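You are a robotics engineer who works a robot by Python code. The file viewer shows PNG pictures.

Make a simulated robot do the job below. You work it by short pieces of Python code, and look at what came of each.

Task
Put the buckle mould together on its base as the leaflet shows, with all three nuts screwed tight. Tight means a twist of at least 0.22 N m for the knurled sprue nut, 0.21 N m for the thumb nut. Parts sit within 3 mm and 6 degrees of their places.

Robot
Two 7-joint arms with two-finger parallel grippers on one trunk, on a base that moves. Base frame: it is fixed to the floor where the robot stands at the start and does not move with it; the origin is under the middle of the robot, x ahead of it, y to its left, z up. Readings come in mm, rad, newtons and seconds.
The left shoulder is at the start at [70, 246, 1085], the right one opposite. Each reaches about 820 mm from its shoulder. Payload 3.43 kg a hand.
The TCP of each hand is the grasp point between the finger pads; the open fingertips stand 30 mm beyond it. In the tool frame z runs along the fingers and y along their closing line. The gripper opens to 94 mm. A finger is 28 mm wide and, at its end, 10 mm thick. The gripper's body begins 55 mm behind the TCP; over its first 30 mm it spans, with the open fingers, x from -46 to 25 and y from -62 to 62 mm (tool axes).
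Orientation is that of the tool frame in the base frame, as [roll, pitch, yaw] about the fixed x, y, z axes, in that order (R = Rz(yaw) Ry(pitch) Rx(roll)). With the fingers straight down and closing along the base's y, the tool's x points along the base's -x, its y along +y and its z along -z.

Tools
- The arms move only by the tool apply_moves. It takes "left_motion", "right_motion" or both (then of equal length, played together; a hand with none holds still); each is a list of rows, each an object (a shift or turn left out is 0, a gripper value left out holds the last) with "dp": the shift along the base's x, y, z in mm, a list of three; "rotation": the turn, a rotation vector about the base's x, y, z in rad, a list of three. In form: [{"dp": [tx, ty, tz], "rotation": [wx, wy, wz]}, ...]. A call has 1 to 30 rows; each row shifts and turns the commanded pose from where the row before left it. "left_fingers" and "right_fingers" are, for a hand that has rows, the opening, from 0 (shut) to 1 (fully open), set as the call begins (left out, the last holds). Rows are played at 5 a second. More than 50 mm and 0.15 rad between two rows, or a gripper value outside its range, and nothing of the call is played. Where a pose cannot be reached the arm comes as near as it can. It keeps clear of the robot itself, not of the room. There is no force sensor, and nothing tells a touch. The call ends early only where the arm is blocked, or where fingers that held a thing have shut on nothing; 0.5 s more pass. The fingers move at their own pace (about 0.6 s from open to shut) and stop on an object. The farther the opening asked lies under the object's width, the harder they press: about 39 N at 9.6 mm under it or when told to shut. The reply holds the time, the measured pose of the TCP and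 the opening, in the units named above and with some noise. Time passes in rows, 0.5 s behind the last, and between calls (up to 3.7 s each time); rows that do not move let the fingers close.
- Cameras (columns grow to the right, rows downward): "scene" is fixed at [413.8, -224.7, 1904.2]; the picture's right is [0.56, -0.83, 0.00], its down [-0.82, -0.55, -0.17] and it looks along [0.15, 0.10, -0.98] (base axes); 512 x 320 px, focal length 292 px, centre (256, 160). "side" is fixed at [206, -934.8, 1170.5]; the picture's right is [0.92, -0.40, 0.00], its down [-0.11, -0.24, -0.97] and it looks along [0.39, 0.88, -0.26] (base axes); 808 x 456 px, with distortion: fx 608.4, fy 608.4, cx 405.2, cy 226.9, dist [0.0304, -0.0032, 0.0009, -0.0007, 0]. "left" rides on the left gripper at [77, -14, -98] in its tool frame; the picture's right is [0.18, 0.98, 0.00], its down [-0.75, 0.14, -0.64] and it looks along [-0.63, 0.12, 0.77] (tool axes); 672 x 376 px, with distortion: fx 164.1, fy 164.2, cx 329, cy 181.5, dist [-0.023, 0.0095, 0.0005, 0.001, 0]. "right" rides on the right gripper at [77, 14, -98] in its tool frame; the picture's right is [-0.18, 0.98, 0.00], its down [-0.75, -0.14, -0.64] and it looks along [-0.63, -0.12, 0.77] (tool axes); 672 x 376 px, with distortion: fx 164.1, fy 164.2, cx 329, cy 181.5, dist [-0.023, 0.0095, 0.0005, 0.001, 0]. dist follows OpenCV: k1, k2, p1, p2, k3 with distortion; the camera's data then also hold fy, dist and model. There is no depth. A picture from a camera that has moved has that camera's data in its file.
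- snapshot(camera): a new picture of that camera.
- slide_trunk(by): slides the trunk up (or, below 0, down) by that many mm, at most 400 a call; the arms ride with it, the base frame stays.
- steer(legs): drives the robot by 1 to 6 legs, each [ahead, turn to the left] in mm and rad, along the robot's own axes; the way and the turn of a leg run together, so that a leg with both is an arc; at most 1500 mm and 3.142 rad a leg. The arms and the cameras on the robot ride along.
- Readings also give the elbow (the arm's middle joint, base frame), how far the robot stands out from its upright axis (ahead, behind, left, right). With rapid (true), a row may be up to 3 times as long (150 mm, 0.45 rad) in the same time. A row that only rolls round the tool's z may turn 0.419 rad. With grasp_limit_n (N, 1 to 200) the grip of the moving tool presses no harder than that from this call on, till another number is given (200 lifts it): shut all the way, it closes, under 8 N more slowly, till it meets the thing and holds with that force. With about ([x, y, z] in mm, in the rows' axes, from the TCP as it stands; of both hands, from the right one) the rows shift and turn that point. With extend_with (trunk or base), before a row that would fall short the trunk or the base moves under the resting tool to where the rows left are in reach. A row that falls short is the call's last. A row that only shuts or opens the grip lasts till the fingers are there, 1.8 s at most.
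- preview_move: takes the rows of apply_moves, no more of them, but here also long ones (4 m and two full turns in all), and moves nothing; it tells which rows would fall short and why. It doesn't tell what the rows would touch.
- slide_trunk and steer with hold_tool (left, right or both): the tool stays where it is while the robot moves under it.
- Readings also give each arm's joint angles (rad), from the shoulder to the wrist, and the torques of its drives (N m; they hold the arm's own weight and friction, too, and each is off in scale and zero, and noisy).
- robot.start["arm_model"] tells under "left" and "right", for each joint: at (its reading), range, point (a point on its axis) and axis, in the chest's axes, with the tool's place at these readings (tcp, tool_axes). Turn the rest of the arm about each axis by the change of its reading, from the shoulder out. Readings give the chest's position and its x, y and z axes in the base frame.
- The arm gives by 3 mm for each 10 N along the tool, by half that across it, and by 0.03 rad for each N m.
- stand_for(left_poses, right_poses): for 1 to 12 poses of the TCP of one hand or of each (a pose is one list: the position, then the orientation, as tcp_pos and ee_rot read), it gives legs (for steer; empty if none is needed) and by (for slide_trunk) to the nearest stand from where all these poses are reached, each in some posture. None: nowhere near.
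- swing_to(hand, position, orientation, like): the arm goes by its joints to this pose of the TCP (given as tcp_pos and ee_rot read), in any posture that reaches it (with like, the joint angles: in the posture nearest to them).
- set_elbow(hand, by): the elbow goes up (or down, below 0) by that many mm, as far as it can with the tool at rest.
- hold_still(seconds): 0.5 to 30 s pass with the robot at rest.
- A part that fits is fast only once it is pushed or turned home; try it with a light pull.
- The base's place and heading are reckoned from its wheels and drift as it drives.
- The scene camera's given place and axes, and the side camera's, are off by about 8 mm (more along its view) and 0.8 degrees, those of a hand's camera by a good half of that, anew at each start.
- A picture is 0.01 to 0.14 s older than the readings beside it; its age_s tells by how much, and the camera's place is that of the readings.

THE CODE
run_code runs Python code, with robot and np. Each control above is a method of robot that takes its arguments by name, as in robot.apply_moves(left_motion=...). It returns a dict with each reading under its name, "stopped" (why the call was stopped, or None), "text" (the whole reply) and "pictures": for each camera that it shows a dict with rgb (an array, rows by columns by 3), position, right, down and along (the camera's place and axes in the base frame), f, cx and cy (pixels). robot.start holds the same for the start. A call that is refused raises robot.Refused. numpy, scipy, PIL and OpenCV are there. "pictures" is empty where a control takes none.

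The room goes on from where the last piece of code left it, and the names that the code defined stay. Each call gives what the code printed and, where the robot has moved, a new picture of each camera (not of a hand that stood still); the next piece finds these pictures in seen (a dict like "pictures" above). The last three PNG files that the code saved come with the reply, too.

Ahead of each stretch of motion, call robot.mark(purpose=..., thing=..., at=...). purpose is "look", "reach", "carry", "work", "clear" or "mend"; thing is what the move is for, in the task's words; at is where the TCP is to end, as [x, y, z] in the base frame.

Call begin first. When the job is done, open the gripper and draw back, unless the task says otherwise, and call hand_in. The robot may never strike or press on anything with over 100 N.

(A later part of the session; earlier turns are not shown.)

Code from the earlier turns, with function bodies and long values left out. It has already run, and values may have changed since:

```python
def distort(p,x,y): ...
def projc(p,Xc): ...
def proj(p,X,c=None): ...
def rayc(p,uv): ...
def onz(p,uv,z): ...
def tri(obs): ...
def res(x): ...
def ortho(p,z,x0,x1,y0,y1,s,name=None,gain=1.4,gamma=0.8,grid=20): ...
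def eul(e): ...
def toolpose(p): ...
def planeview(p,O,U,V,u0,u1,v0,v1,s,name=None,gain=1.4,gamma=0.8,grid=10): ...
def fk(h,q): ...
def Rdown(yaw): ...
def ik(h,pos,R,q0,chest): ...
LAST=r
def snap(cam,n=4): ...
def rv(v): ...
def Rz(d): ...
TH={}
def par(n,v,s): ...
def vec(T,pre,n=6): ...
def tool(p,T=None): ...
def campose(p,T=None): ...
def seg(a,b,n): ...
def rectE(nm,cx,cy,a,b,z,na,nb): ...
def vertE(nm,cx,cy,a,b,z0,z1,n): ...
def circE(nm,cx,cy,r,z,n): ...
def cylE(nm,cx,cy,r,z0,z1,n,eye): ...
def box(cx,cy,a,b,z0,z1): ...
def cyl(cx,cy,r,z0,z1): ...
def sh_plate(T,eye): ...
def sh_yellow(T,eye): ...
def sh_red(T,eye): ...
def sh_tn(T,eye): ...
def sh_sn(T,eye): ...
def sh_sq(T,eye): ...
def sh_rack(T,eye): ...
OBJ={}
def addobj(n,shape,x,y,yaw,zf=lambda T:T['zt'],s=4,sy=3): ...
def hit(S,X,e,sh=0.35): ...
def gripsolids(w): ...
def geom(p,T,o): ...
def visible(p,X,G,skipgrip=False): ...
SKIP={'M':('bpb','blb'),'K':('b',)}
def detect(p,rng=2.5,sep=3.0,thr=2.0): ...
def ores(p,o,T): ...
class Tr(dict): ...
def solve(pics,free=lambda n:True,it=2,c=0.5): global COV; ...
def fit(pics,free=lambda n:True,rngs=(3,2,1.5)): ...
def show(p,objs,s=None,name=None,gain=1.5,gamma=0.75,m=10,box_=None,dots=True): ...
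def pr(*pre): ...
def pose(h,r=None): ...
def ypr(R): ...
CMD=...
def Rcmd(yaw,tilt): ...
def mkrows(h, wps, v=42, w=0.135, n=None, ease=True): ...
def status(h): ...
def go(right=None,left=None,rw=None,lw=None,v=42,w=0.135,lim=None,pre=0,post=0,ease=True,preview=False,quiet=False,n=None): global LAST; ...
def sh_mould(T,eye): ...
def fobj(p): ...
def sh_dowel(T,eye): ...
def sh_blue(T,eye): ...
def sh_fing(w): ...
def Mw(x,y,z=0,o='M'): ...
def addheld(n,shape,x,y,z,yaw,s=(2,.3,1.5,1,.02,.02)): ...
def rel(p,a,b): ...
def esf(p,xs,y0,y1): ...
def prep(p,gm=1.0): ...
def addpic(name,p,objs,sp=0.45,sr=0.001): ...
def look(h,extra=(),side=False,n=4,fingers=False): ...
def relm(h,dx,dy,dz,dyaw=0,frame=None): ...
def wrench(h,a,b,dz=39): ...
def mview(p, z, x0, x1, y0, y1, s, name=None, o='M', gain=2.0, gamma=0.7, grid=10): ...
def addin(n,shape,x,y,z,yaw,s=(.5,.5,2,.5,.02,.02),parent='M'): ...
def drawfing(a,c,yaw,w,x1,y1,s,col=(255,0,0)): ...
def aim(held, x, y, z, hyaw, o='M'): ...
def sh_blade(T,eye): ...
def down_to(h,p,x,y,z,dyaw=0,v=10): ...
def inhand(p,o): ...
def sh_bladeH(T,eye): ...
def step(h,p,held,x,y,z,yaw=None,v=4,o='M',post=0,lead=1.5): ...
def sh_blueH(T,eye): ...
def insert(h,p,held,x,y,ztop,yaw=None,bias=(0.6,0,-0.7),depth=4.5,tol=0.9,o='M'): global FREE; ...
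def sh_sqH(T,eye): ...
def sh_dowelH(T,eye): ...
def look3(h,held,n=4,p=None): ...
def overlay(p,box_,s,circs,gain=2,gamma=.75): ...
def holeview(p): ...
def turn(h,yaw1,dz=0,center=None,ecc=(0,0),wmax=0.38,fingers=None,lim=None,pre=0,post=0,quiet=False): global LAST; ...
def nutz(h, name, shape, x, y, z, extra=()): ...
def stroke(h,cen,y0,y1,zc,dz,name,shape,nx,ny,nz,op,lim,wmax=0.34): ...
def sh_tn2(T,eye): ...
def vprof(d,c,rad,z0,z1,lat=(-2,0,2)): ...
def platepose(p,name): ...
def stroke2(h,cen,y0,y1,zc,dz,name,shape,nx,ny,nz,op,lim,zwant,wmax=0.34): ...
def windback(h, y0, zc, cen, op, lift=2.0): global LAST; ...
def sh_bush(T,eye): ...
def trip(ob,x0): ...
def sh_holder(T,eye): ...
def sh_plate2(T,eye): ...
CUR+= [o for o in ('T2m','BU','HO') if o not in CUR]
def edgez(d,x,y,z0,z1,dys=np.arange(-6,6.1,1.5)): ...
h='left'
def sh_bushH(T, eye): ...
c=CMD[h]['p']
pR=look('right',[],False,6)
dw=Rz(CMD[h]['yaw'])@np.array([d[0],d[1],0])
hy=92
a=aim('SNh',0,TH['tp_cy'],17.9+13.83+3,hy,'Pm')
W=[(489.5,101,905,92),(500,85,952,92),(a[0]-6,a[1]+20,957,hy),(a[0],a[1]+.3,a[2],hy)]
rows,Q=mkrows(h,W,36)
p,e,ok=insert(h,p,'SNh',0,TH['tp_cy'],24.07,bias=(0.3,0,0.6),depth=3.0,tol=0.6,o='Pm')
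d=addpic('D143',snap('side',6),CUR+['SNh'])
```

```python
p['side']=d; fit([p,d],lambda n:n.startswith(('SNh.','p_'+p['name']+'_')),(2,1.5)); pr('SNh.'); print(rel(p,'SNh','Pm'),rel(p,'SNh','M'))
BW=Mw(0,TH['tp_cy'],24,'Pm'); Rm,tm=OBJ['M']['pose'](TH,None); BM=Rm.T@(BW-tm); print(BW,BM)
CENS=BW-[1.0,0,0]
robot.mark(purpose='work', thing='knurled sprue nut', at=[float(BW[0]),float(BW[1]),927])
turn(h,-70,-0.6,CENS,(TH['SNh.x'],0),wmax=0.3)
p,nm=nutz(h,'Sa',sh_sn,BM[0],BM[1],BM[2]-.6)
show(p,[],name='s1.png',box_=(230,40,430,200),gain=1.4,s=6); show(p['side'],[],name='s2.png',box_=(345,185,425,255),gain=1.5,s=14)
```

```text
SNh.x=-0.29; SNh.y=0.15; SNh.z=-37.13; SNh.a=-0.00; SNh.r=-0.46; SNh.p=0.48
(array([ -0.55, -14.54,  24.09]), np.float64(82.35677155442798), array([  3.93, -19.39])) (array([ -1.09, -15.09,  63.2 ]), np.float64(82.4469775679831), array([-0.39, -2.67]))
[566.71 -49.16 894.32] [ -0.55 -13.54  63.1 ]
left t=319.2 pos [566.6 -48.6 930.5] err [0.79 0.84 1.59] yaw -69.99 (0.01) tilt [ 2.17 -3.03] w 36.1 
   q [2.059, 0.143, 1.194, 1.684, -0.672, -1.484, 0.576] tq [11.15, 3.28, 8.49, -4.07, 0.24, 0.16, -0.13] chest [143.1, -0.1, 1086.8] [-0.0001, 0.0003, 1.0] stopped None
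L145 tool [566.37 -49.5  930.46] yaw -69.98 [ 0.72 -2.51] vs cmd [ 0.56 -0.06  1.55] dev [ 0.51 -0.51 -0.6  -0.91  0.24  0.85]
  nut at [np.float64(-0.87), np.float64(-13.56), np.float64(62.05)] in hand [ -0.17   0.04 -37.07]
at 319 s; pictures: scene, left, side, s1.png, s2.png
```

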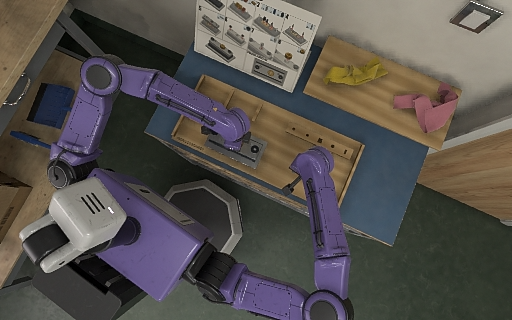

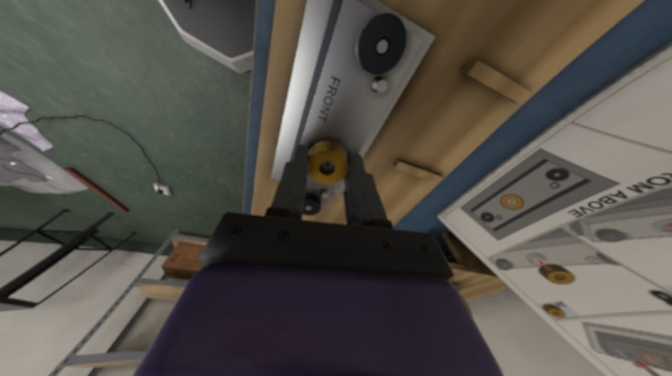

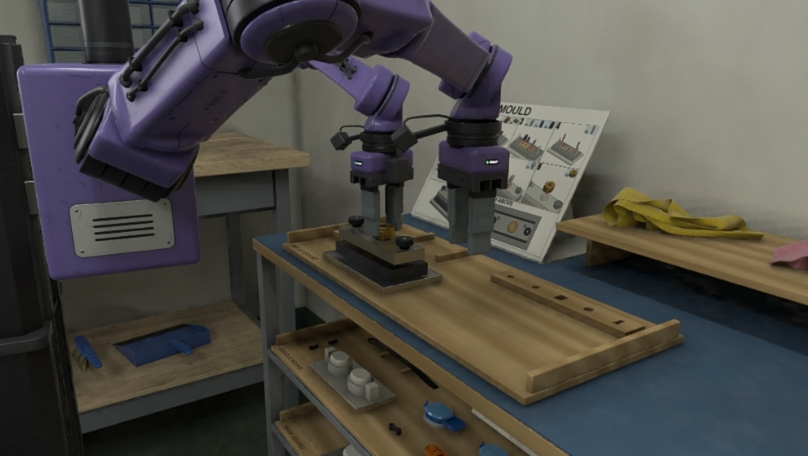

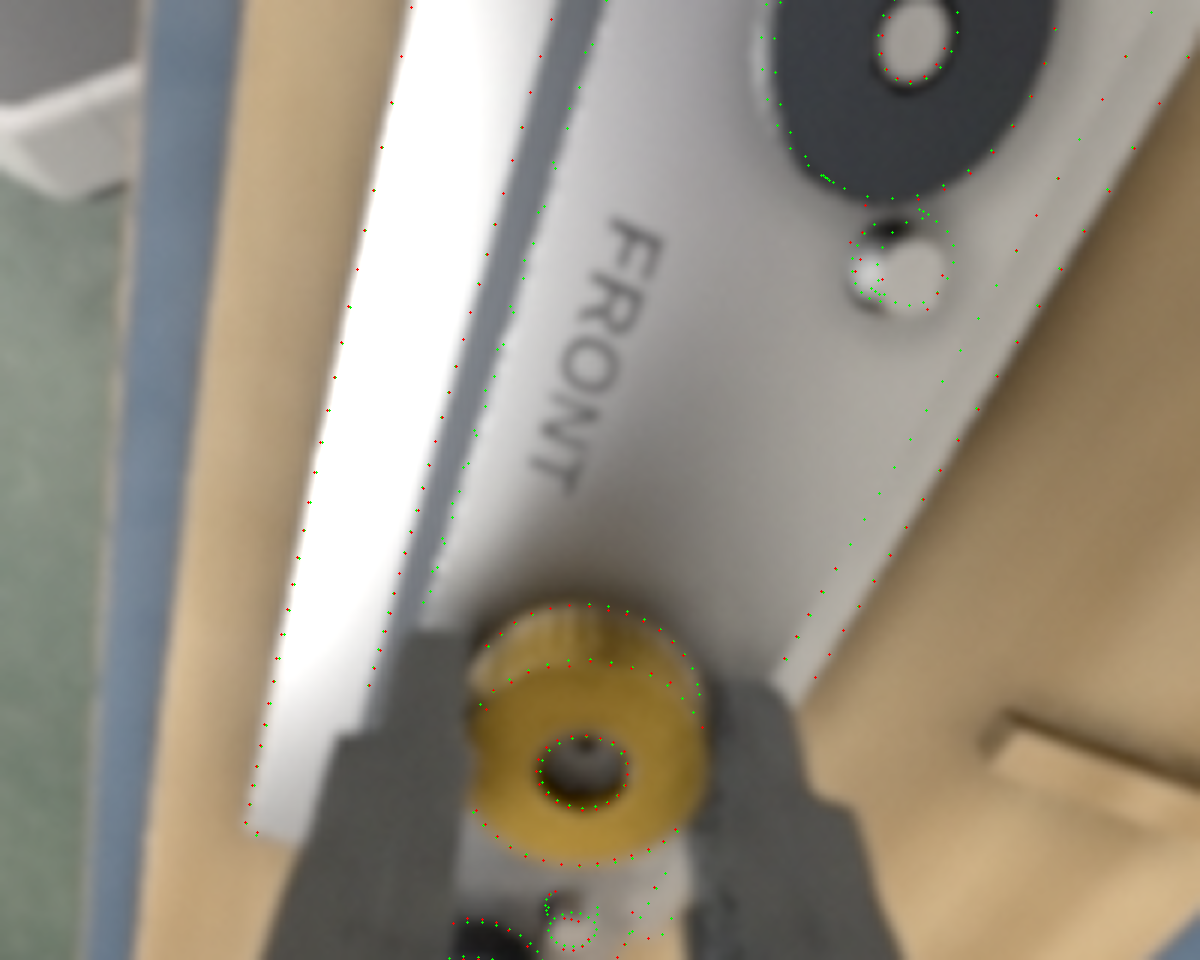

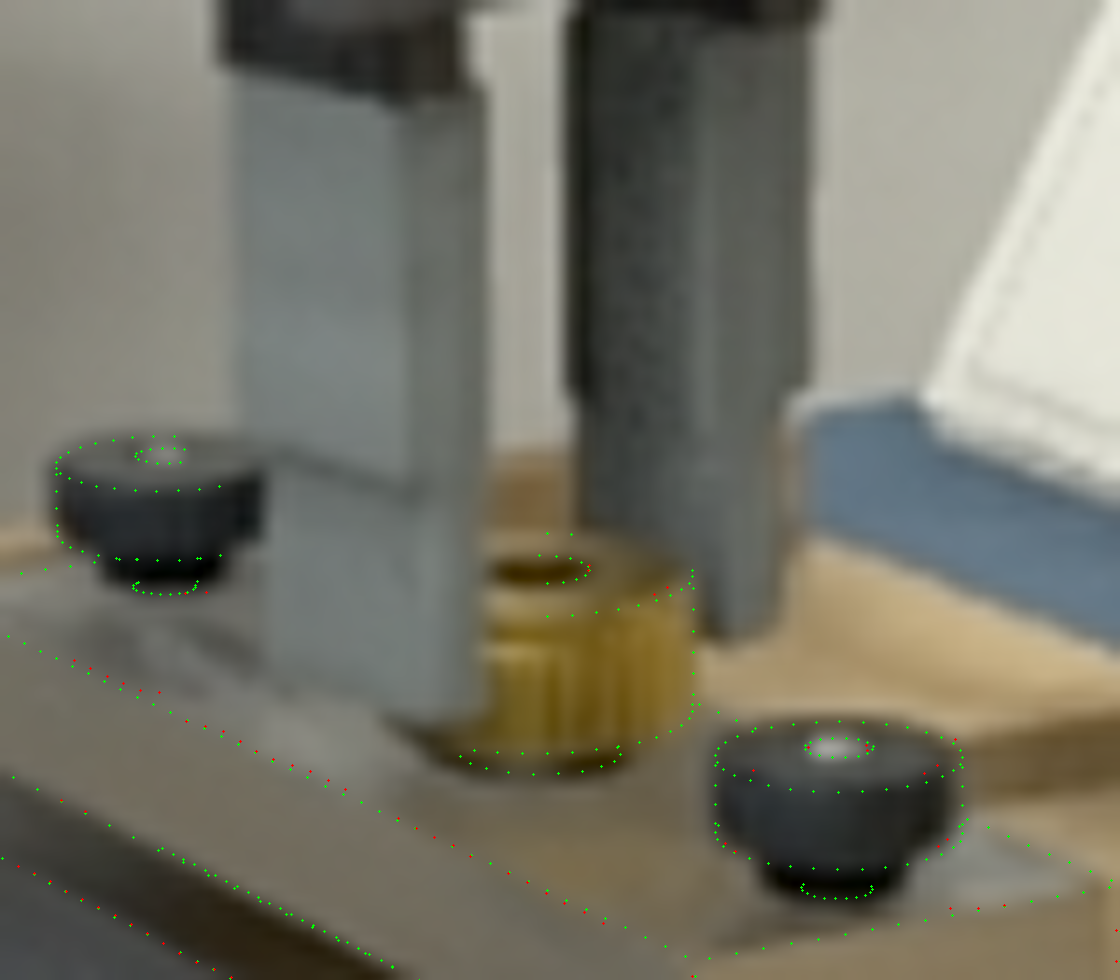

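```python
turn(h,-225,-0.2,CENS,(0,0),wmax=0.32)
p,nm=nutz(h,'Sa',sh_sn,-.8,BM[1],61.3)
show(p['side'],[],name='s2.png',box_=(345,185,425,255),gain=1.5,s=14)
print([l for l in LAST['text'].split('\n') if 'allow' in l or 'elbow' in l])
```

```text
left t=321.6 pos [566.1 -50.4 929.5] err [ 0.39 -1.24  0.79] yaw 135.14 (0.14) tilt [0.42 1.  ] w 36.1 
   q [1.585, 0.213, 1.653, 1.681, -0.871, -2.03, -1.78] tq [12.72, 1.01, 9.56, -1.3, 0.44, -0.33, -0.14] chest [143.6, -1.2, 1085.1] [0.0, -0.0005, 1.0] stopped None
L146 tool [567.36 -49.32 930.58] yaw 135.12 [-0.79  0.22] vs cmd [ 1.65 -0.16  1.87] dev [ 0.76  0.96  0.37 -0.07  0.44  0.53]
  nut at [np.float64(-0.85), np.float64(-13.77), np.float64(60.74)] in hand [  0.74   0.56 -38.48]
['left_elbow: [504.1, 279.4, 1091.8]', 'right_elbow: [321.4, -480.9, 1221.5]', "left joints allow a turn about the tool's z of: [1.745, -5.585]"]
at 322 s; pictures: scene, left, side, s2.png
```

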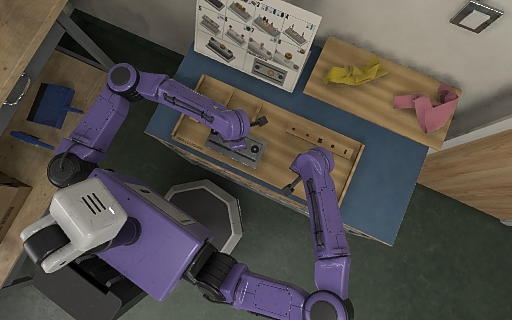

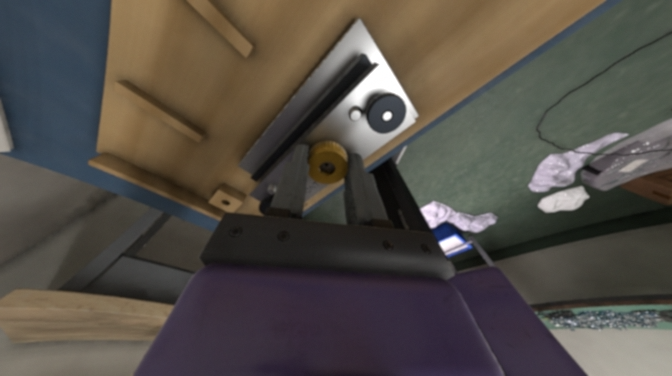

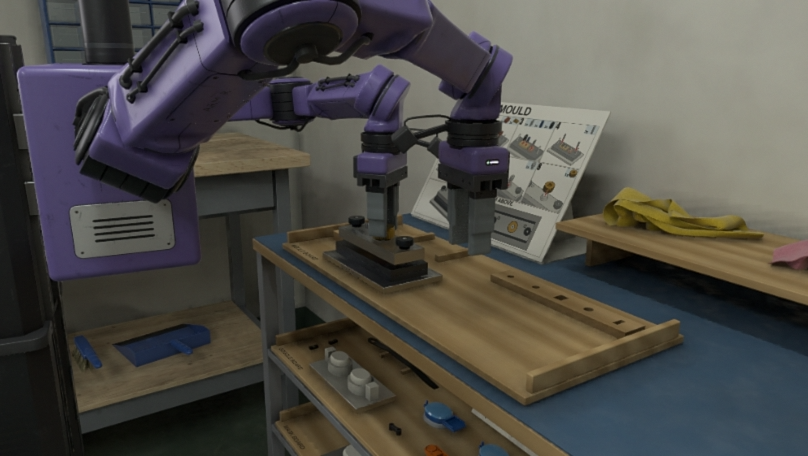

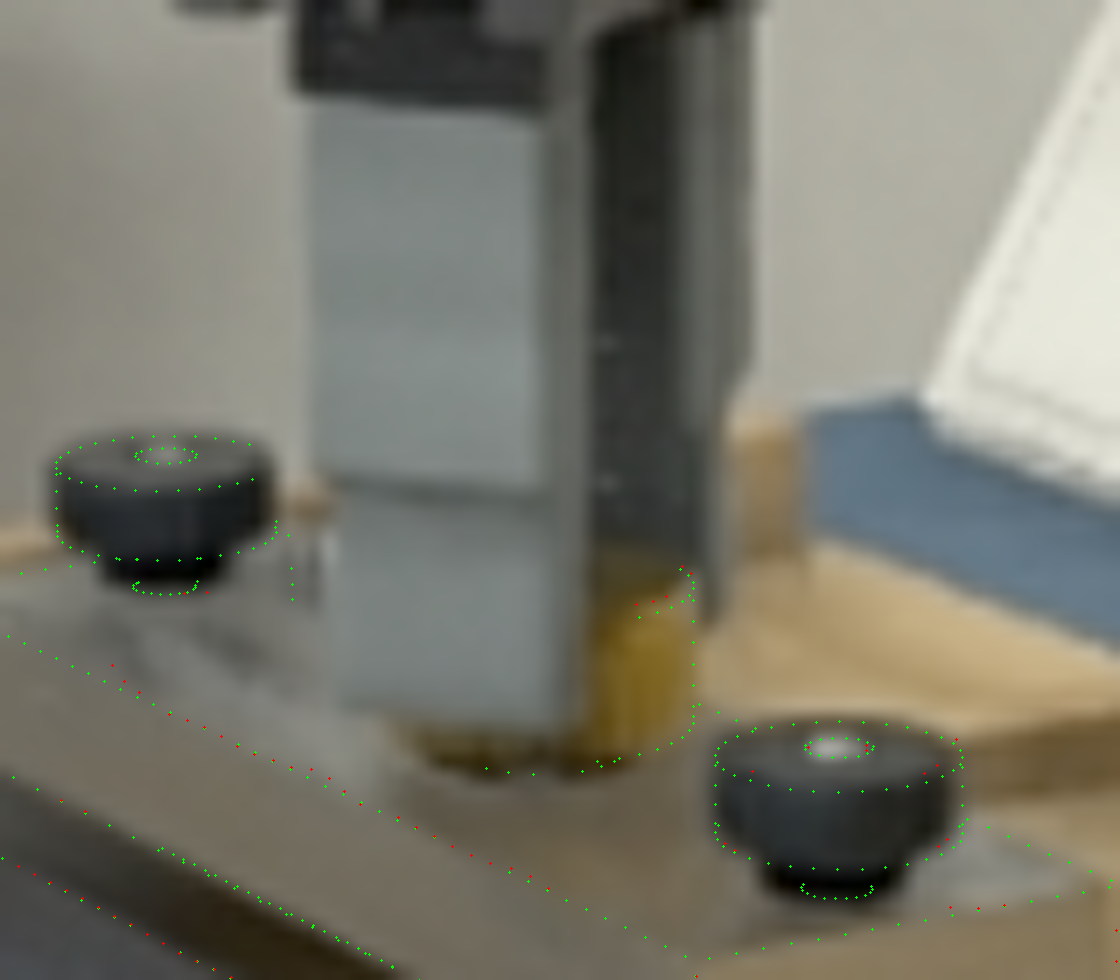

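```python
def sn_stroke(zc,zn,segs,lim=22,dzs=-0.005):
    global p,nm
    windback(h,90,zc,CENS-[0.8,0.3,0],45,lift=0.0)
    p,nm=nutz(h,'Sa',sh_sn,-.85,-13.7,zn); ec=inhand(p,nm)[0]; w0=None
    for i,y1 in enumerate(segs):
        dz=dzs*(CMD[h]['yaw']-y1)
        if i==0: turn(h,y1,dz,CENS-[0.2,0.2,0],(ec[0],0),wmax=0.32,fingers=0,lim=lim,pre=2)
        else: turn(h,y1,dz,CENS-[0.2,0.2,0],(ec[0],0),wmax=0.32)
        if LAST[h+'_joint torques'][6]<-0.24: print('load'); break
    p,nm=nutz(h,'Sa',sh_sn,-.85,-13.7,zn+dzs*(90-CMD[h]['yaw']))
sn_stroke(929.0,61.3,(-70,-225))
show(p['side'],[],name='s2.png',box_=(345,185,425,255),gain=1.5,s=14)
```

```text
left t=325.5 pos [563.6 -49.3 930.2] err [-1.31  0.16  1.2 ] yaw 90.10 (0.10) tilt [0.99 4.59] w 44.9 
   q [2.581, -0.243, 0.7, 1.686, 0.04, -1.045, 2.719] tq [11.35, 7.92, 3.59, -7.59, 0.33, 0.18, -0.03] chest [143.6, -0.9, 1085.3] [0.0001, -0.0001, 1.0] stopped None
L147 tool [564.82 -48.35 929.9 ] yaw 90.17 [0.53 3.99] vs cmd [-0.08  1.11  0.9 ] dev [ 1.13  0.91 -0.06  0.86 -0.34  0.14]
  nut at [np.float64(-1.03), np.float64(-13.59), np.float64(61.3)] in hand [ -0.97  -1.61 -37.41]
left t=328.9 pos [565.6 -50.2 927.8] err [-0.24  0.07 -0.4 ] yaw -70.22 (-0.22) tilt [ 0.88 -2.44] w 36.3 
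   q [2.065, 0.136, 1.185, 1.681, -0.667, -1.473, 0.567] tq [11.67, 3.04, 9.31, -3.51, 0.56, 0.34, -0.13] chest [143.8, -0.7, 1085.4] [0.0002, 0.0001, 1.0] stopped None
left t=331.4 pos [565.2 -50.  928.1] err [ 0.38 -1.32  0.67] yaw 135.31 (0.31) tilt [-4.63 -5.26] w 36.3 
   q [1.567, 0.22, 1.663, 1.693, -0.885, -2.039, -1.77] tq [12.39, 1.73, 9.34, -0.29, 0.7, -0.3, -0.15] chest [144.0, -1.6, 1085.1] [0.0004, -0.0009, 1.0] stopped None
L148 tool [566.48 -48.69 928.6 ] yaw 135.27 [-3.69 -4.65] vs cmd [ 1.66 -0.02  1.18] dev [1.1  0.93 0.32 0.89 0.53 0.72]
  nut at [np.float64(-0.87), np.float64(-13.82), np.float64(59.79)] in hand [ -0.3    0.6  -37.58]
at 331 s; pictures: scene, side, s2.png
```

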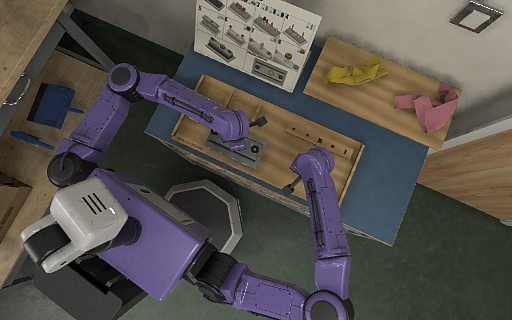

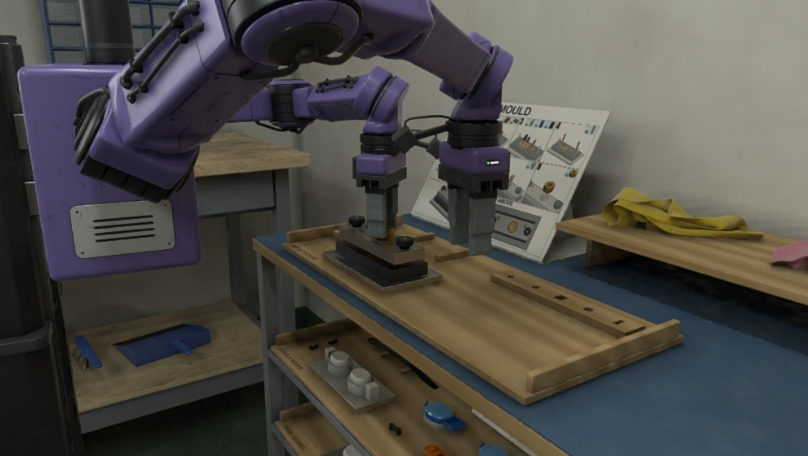

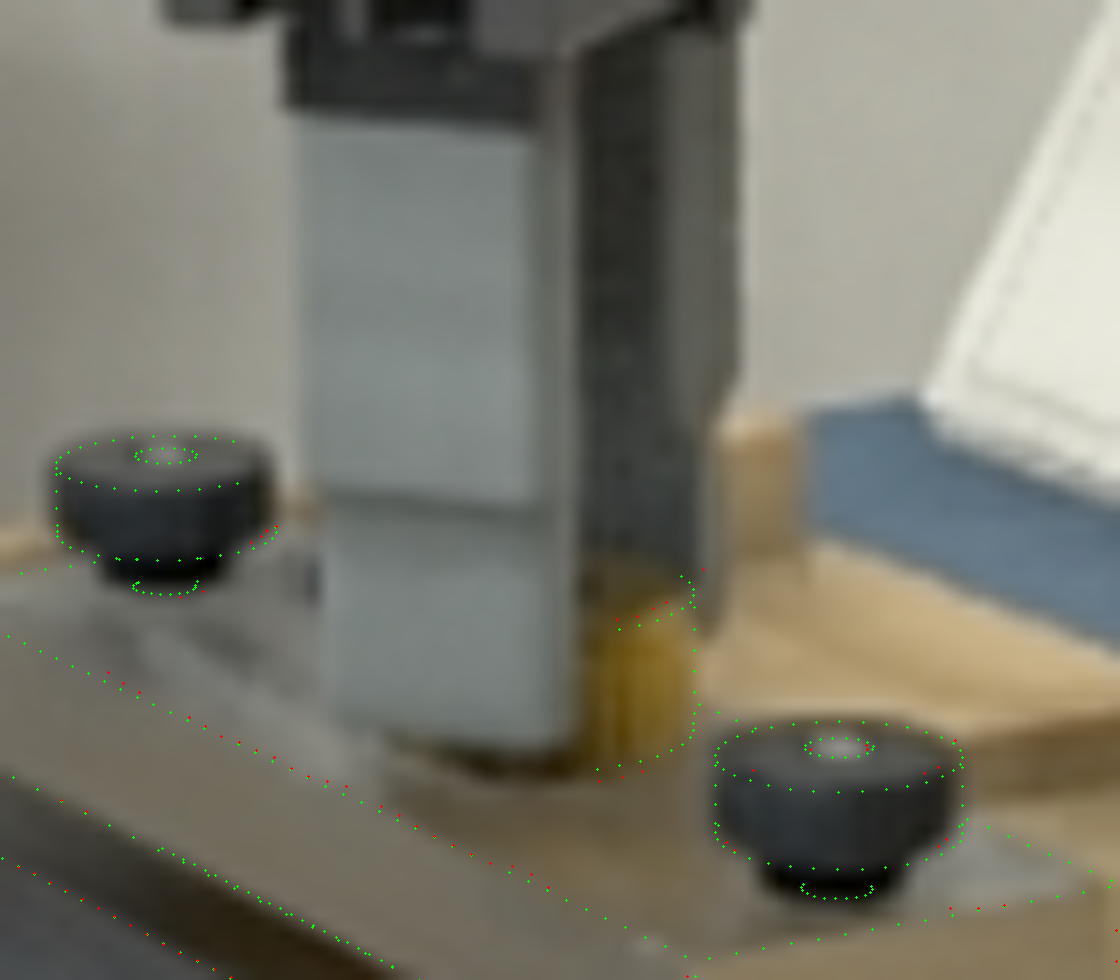

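```python
def sn_stroke(zc,zn,segs,lim=22,dzs=-0.0045):
    global p,nm
    windback(h,90,zc,CENS+[0.3,-0.8,0],45,lift=0.0)
    p,nm=nutz(h,'Sa',sh_sn,-.85,-13.7,zn); ec=inhand(p,nm)[0]; w0=None
    for i,y1 in enumerate(segs):
        dz=dzs*(CMD[h]['yaw']-y1)
        if i==0: turn(h,y1,dz,CENS-[0.2,0.2,0],(ec[0],0),wmax=0.32,fingers=0,lim=lim,pre=2)
        else: turn(h,y1,dz,CENS-[0.2,0.2,0],(ec[0],0),wmax=0.32)
        if LAST[h+'_joint torques'][6]<-0.24: print('load'); break
    p,nm=nutz(h,'Sa',sh_sn,-.85,-13.7,zn+dzs*(90-CMD[h]['yaw']))
sn_stroke(927.6,59.9,(-70,-225))
show(p['side'],[],name='s2.png',box_=(345,185,425,255),gain=1.5,s=14)
```

```text
left t=335.3 pos [566.1 -49.6 926.6] err [ 0.09  0.36 -1.  ] yaw 90.22 (0.22) tilt [ 4.   -0.39] w 45.0 
   q [2.567, -0.241, 0.703, 1.679, 0.019, -1.045, 2.733] tq [11.49, 8.18, 3.5, -7.1, 0.21, 0.16, -0.06] chest [143.7, -0.9, 1085.2] [0.0001, -0.0002, 1.0] stopped None
L149 tool [566.77 -49.54 927.64] yaw 90.23 [ 3.6  -0.97] vs cmd [0.76 0.43 0.04] dev [ 0.41  0.29  0.68  0.06 -0.05  0.11]
  nut at [np.float64(-1.02), np.float64(-13.95), np.float64(59.37)] in hand [  0.35   0.55 -37.07]
left t=338.7 pos [564.7 -50.6 927.2] err [-0.69 -1.57  0.32] yaw -70.51 (-0.51) tilt [-0.96 -6.27] w 36.2 
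   q [2.061, 0.143, 1.187, 1.689, -0.679, -1.468, 0.564] tq [12.67, 4.71, 8.79, -3.47, 0.4, -0.51, -0.14] chest [144.1, -1.5, 1084.9] [0.0006, -0.0008, 1.0] stopped None
left t=341.1 pos [565.4 -48.3 925.6] err [-0.35  1.31 -0.58] yaw 134.91 (-0.09) tilt [-4.66  0.43] w 36.2 
   q [1.56, 0.216, 1.665, 1.684, -0.885, -2.042, -1.778] tq [13.66, 1.94, 10.3, -2.42, -0.4, -0.55, -0.17] chest [143.1, -1.2, 1084.8] [-0.0005, -0.0005, 1.0] stopped None
L150 tool [566.67 -48.63 926.37] yaw 134.90 [-3.66  1.19] vs cmd [0.92 0.98 0.18] dev [ 1.32 -0.44  0.21  0.32  0.47  0.6 ]
  nut at [np.float64(-0.89), np.float64(-13.75), np.float64(58.87)] in hand [ -0.34   0.66 -36.32]
at 341 s; pictures: scene, side, s2.png
```

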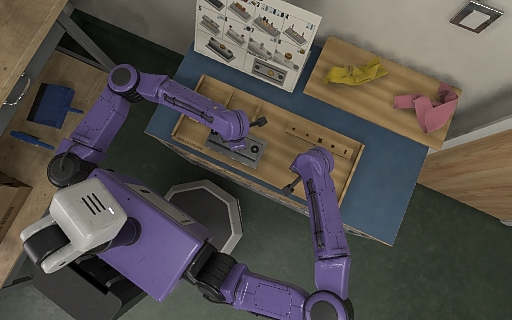

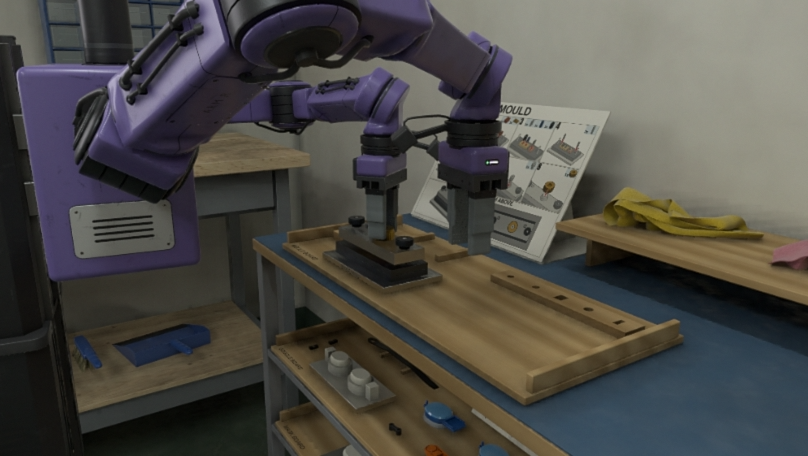

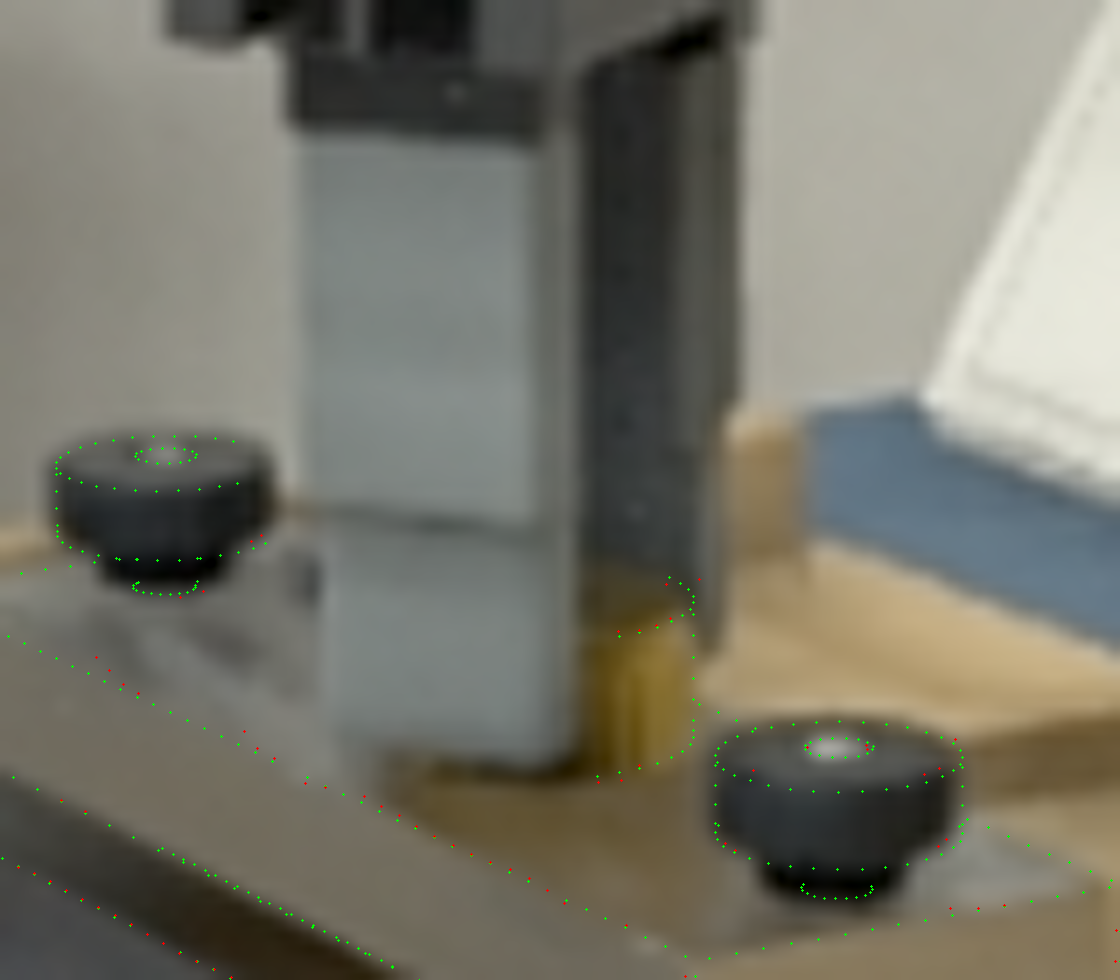

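```python
windback(h,90,926.3,CENS+[0.1,-0.6,0],45,lift=0.0); FREE=LAST
p,nm=nutz(h,'Sa',sh_sn,-.85,-13.7,58.2); ec=inhand(p,nm)[0]
show(p['side'],[],name='s1.png',box_=(345,185,425,255),gain=1.5,s=14)
turn(h,40,-0.2,CENS-[0.1,0.3,0],(ec[0],0),wmax=0.25,fingers=0,lim=200,pre=2)
tq=[LAST[h+'_joint torques'][6]]
while min(tq)>-0.24 and CMD[h]['yaw']>-195:
    turn(h,CMD[h]['yaw']-44,-0.2,None,wmax=0.39); tq.append(LAST[h+'_joint torques'][6])
print(tq)
p,nm=nutz(h,'Sa',sh_sn,-.85,-13.7,57.6)
show(p['side'],[],name='s2.png',box_=(345,185,425,255),gain=1.5,s=14)
```

```text
left t=345.0 pos [565.7 -48.7 925.5] err [-0.11  1.06 -0.8 ] yaw 90.16 (0.16) tilt [1.  1.6] w 45.1 
   q [2.557, -0.232, 0.707, 1.682, 0.002, -1.04, 2.74] tq [10.63, 8.1, 3.74, -7.6, 0.37, 0.02, -0.07] chest [143.7, -0.8, 1085.0] [0.0002, -0.0001, 1.0] stopped None
L151 tool [567.18 -49.01 925.71] yaw 90.17 [0.68 1.16] vs cmd [ 1.37  0.75 -0.59] dev [ 1.2   0.27  0.46  0.32 -0.45  0.35]
  nut at [np.float64(-0.92), np.float64(-13.92), np.float64(57.85)] in hand [ -0.44   0.73 -36.47]
left t=347.2 pos [565.6 -49.  925.2] err [-0.34  0.18 -0.9 ] yaw 40.08 (0.08) tilt [ 3.15 -1.27] w 35.7 
   q [2.407, -0.082, 0.848, 1.682, -0.29, -1.134, 2.107] tq [12.85, 8.06, 6.55, -7.82, 0.26, 0.23, -0.12] chest [143.7, -0.9, 1085.0] [0.0002, -0.0002, 1.0] stopped None
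left t=348.3 pos [566.3 -50.1 924.4] err [ 0.36 -0.92 -1.5 ] yaw -3.87 (0.13) tilt [-0.79 -2.95] w 35.7 
   q [2.267, 0.028, 0.981, 1.686, -0.485, -1.255, 1.518] tq [12.41, 6.59, 7.21, -5.99, 0.2, -0.41, -0.08] chest [143.9, -1.4, 1085.0] [0.0003, -0.0007, 1.0] stopped None
left t=349.3 pos [566.1 -50.5 924.3] err [ 0.16 -1.32 -1.4 ] yaw -48.05 (-0.05) tilt [-3.32 -3.78] w 35.7 
   q [2.121, 0.112, 1.124, 1.688, -0.634, -1.401, 0.901] tq [12.79, 4.92, 8.59, -4.69, 0.36, -0.38, -0.23] chest [143.8, -1.2, 1084.9] [0.0003, -0.0005, 1.0] stopped None
left t=350.4 pos [565.9 -48.  925.9] err [-0.04  1.18  0.4 ] yaw -91.08 (0.92) tilt [-0.05 -2.59] w 35.7 
   q [1.977, 0.173, 1.26, 1.688, -0.73, -1.555, 0.267] tq [13.72, 2.35, 10.29, -3.83, 0.05, 0.01, -0.61] chest [143.8, 0.5, 1084.3] [0.0, 0.0001, 1.0] stopped None
[-0.12, -0.08, -0.23, -0.61]
L152 tool [566.02 -47.93 925.01] yaw -91.07 [-1.32 -2.17] vs cmd [ 0.08  1.25 -0.49] dev [ 0.65  0.14 -0.18 -0.87 -0.39  0.11]
  nut at [np.float64(-0.94), np.float64(-13.68), np.float64(57.33)] in hand [  1.46   0.25 -36.43]
at 350 s; pictures: scene, left, side, s1.png, s2.png
```

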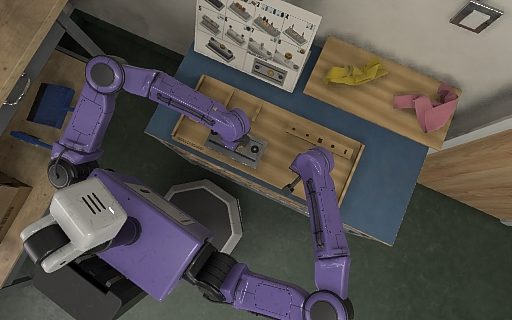

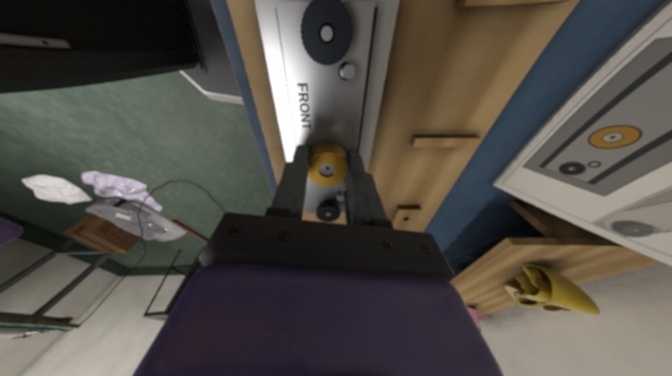

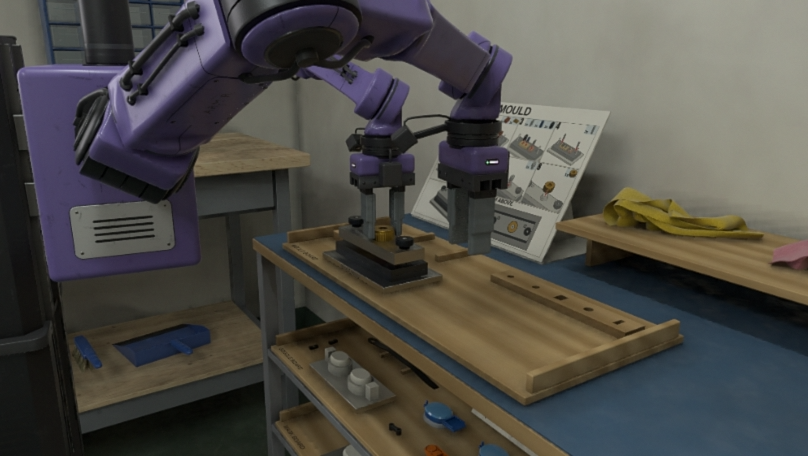

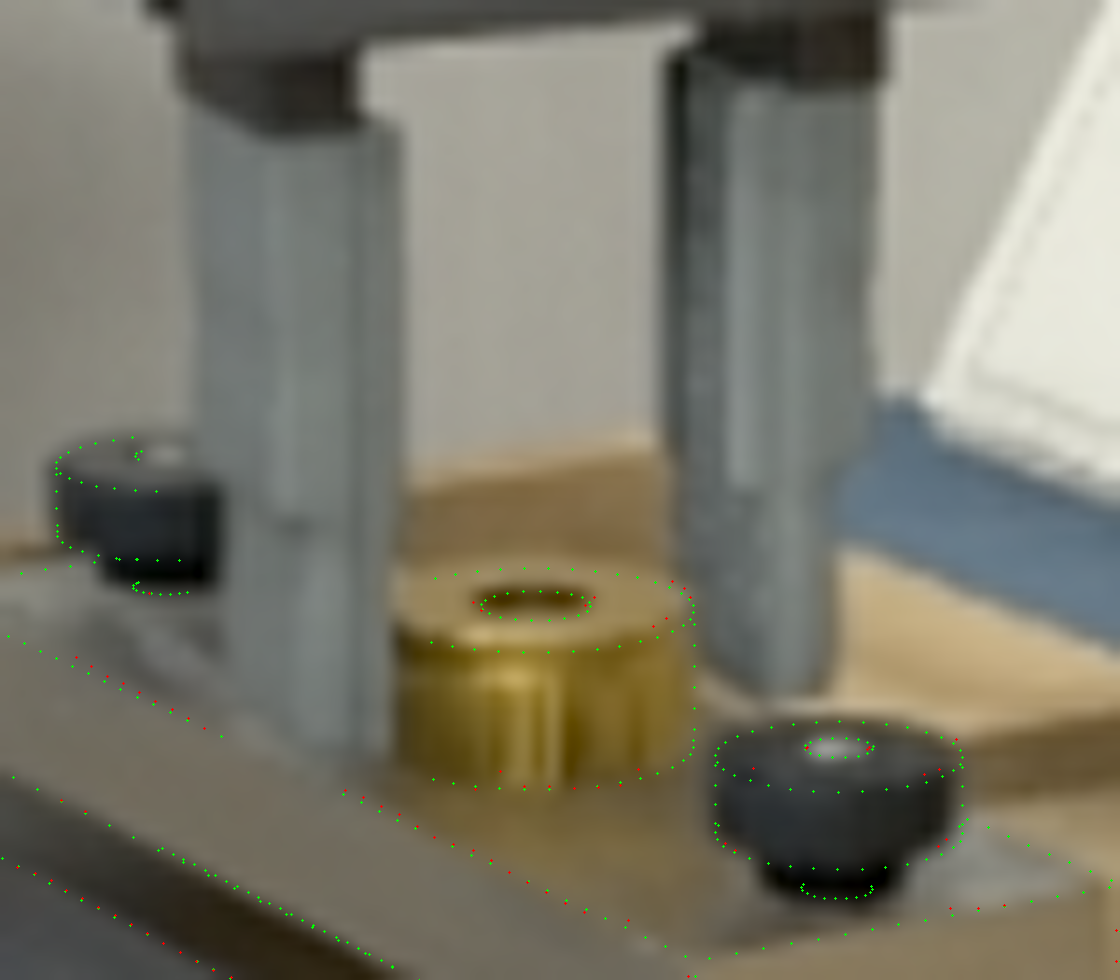

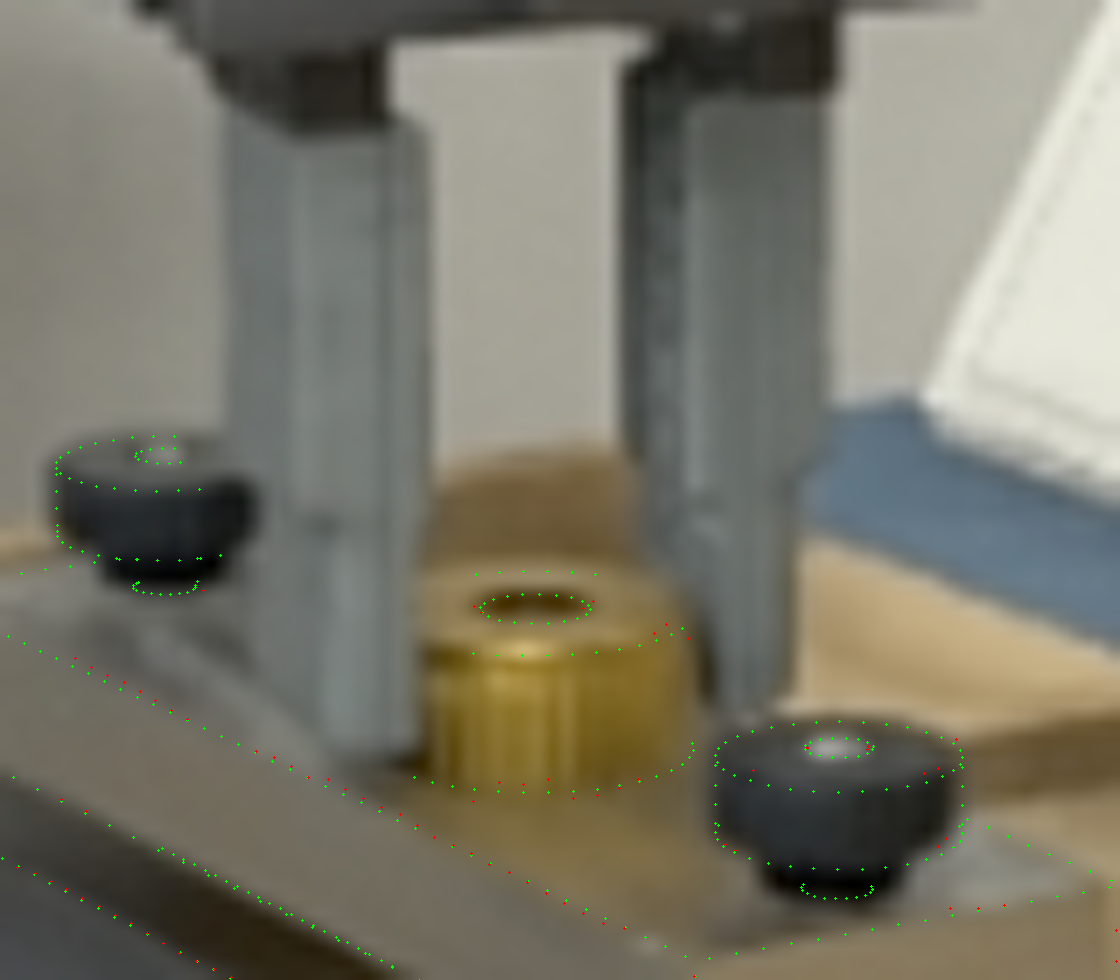

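```python
addin('SNm',sh_sn,-.92,-13.75,57.3,0,s=(.3,.3,1,.01,.002,.002)); CUR.remove('BUm'); CUR.append('SNm')
c2=Mw(0,77.07,0); robot.mark(purpose='reach', thing='second thumb nut', at=[float(c2[0]),float(c2[1]),927.5])
c=CMD[h]['p']
go(left=[(c[0],c[1],948,-88),(559,-4,955,-55),(c2[0]-.5,c2[1]-.3,948,-24),(c2[0]-.5,c2[1],939,-22)],lw=45,pre=2)
p=look(h,[],True,4); print(inhand(p,'T2m'))
down_to(h,p,c2[0],c2[1],927.0,v=5); FREE=LAST
p=look(h,[],False,3); print(inhand(p,'T2m'))
```

```text
left t=353.8 pos [551.9  41.3 939. ] err [0.14 1.01 0.  ] yaw -22.04 (-0.04) tilt [-2.05 -3.49] w 44.9 
   q [2.306, 0.361, 0.983, 1.963, -0.618, -1.316, 1.237] tq [12.43, 3.21, 8.55, -5.13, 0.33, 0.15, -0.07] chest [142.8, -0.8, 1084.7] [0.0002, -0.0002, 1.0] stopped None
L153 tool [551.9   40.92 938.2 ] yaw -21.97 [-2.04 -2.52] vs cmd [ 0.14  0.64 -0.8 ] dev [ 0.61  0.05 -0.78 -0.85 -0.41  0.34]
(array([  0.42,  -0.41, -49.38]), np.float64(31.490645729657334), array([0., 0.]))
left t=355.0 pos [551.7  39.9 927.1] err [-0.42  0.25 -0.7 ] yaw -22.09 (-0.09) tilt [-2.98 -3.11] w 44.9 
   q [2.288, 0.347, 0.97, 1.967, -0.646, -1.283, 1.237] tq [11.72, 2.24, 8.33, -5.46, 0.24, 0.14, -0.07] chest [142.6, -0.7, 1084.7] [0.0001, -0.0001, 1.0] stopped None
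L154 tool [551.18  39.25 926.98] yaw -22.10 [-3.22 -1.96] vs cmd [-0.94 -0.4  -0.82] dev [-0.09 -0.16 -0.57 -0.43 -0.06 -0.05]
(array([  0.5 ,   1.45, -38.15]), np.float64(31.61872311710881), array([0., 0.]))
at 355 s; pictures: scene, left, side
```

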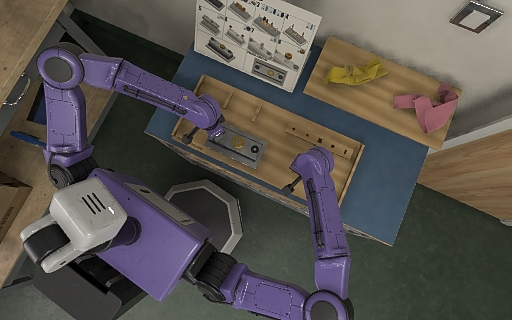

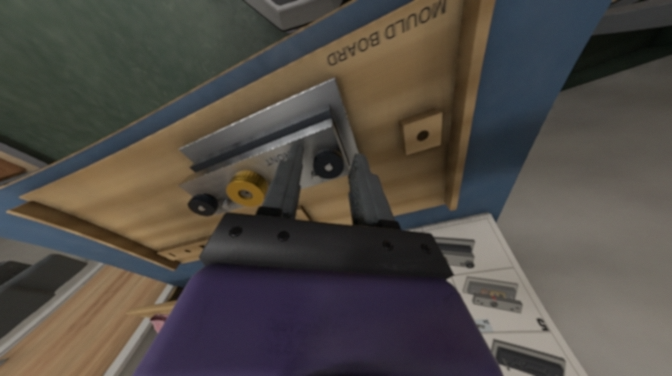

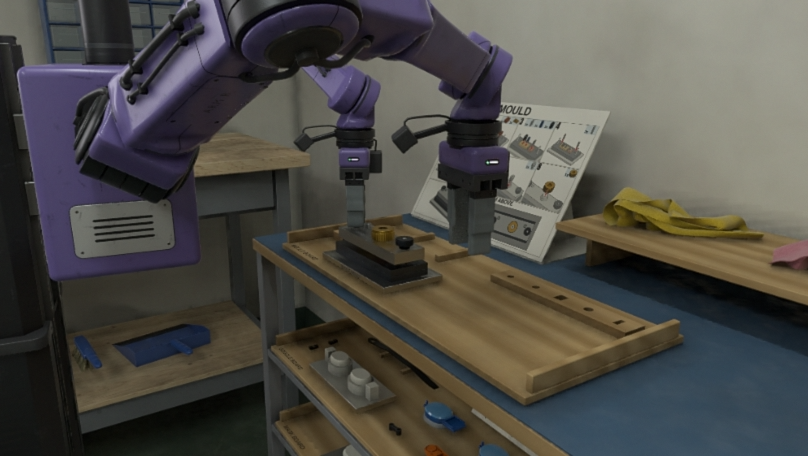

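```python
robot.mark(purpose='work', thing='second thumb nut', at=[float(c2[0]),float(c2[1]),927.0])
dw=Rz(CMD[h]['yaw'])@np.array([0.3,1.0,0])
go(left=[tuple(CMD[h]['p']+dw)],lw=0,lim=200,n=1,post=1)
tq=[]
for i in range(6):
    turn(h,CMD[h]['yaw']-4,0,None,wmax=0.17); tq.append(LAST[h+'_joint torques'][6])
    if sum(t<-0.40 for t in tq)>=2: break
print(tq)
```

```text
left t=355.4 pos [551.5  40.  926.8] err [-1.27 -0.46 -1.  ] yaw -22.09 (-0.09) tilt [-2.98 -3.11] w 26.6 
   q [2.288, 0.351, 0.969, 1.967, -0.648, -1.283, 1.236] tq [12.1, 3.23, 7.89, -4.86, 0.19, 0.1, -0.13] chest [142.7, -0.7, 1084.7] [0.0001, -0.0001, 1.0] stopped None
left t=356.2 pos [553.3  39.4 927.3] err [ 0.53 -1.06 -0.5 ] yaw -25.65 (0.35) tilt [-3.64 -1.58] w 26.7 
   q [2.278, 0.358, 0.977, 1.963, -0.653, -1.293, 1.178] tq [11.98, 2.45, 8.09, -5.66, -0.19, -0.49, -0.38] chest [142.5, -1.1, 1084.7] [-0.0001, -0.0005, 1.0] stopped None
left t=357.0 pos [553.5  38.7 926.3] err [ 0.73 -1.76 -1.5 ] yaw -29.54 (0.46) tilt [-4.11  0.03] w 26.8 
   q [2.265, 0.363, 0.986, 1.962, -0.66, -1.304, 1.119] tq [12.09, 3.54, 7.74, -5.03, -0.24, -0.73, -0.35] chest [142.5, -1.2, 1084.7] [-0.0001, -0.0006, 1.0] stopped None
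left t=357.5 pos [553.1  38.9 926.4] err [ 0.33 -1.56 -1.4 ] yaw -33.72 (0.28) tilt [-5.76  1.44] w 26.7 
   q [2.241, 0.379, 1.011, 1.963, -0.675, -1.328, 1.066] tq [12.93, 3.64, 8.93, -5.39, -0.1, -0.5, -0.26] chest [144.9, -1.0, 1084.8] [0.0005, -0.0003, 1.0] stopped None
left t=358.1 pos [553.1  38.9 926.5] err [ 0.33 -1.56 -1.3 ] yaw -37.45 (0.55) tilt [-5.84  3.21] w 26.8 
   q [2.231, 0.386, 1.019, 1.963, -0.682, -1.339, 1.009] tq [12.88, 3.94, 8.52, -5.36, -0.26, -0.75, -0.27] chest [144.6, -1.5, 1084.8] [0.0001, -0.0008, 1.0] stopped None
left t=358.8 pos [552.5  39.3 927.4] err [-0.27 -1.16 -0.4 ] yaw -41.75 (0.25) tilt [-3.27  0.23] w 26.8 
   q [2.22, 0.391, 1.03, 1.965, -0.693, -1.349, 0.949] tq [12.06, 3.39, 8.27, -5.35, -0.25, -0.65, -0.38] chest [143.2, -0.4, 1085.9] [-0.0001, -0.0006, 1.0] stopped None
left t=359.5 pos [552.9  38.9 927.4] err [ 0.13 -1.56 -0.4 ] yaw -45.36 (0.64) tilt [-5.36  1.16] w 26.8 
   q [2.211, 0.396, 1.04, 1.963, -0.695, -1.36, 0.892] tq [13.25, 3.67, 8.8, -4.93, -0.3, -0.83, -0.44] chest [143.5, -0.5, 1085.8] [0.0001, -0.0007, 1.0] stopped None
[-0.38, -0.35, -0.26, -0.27, -0.38, -0.44]
at 359 s; pictures: scene, left, side
```

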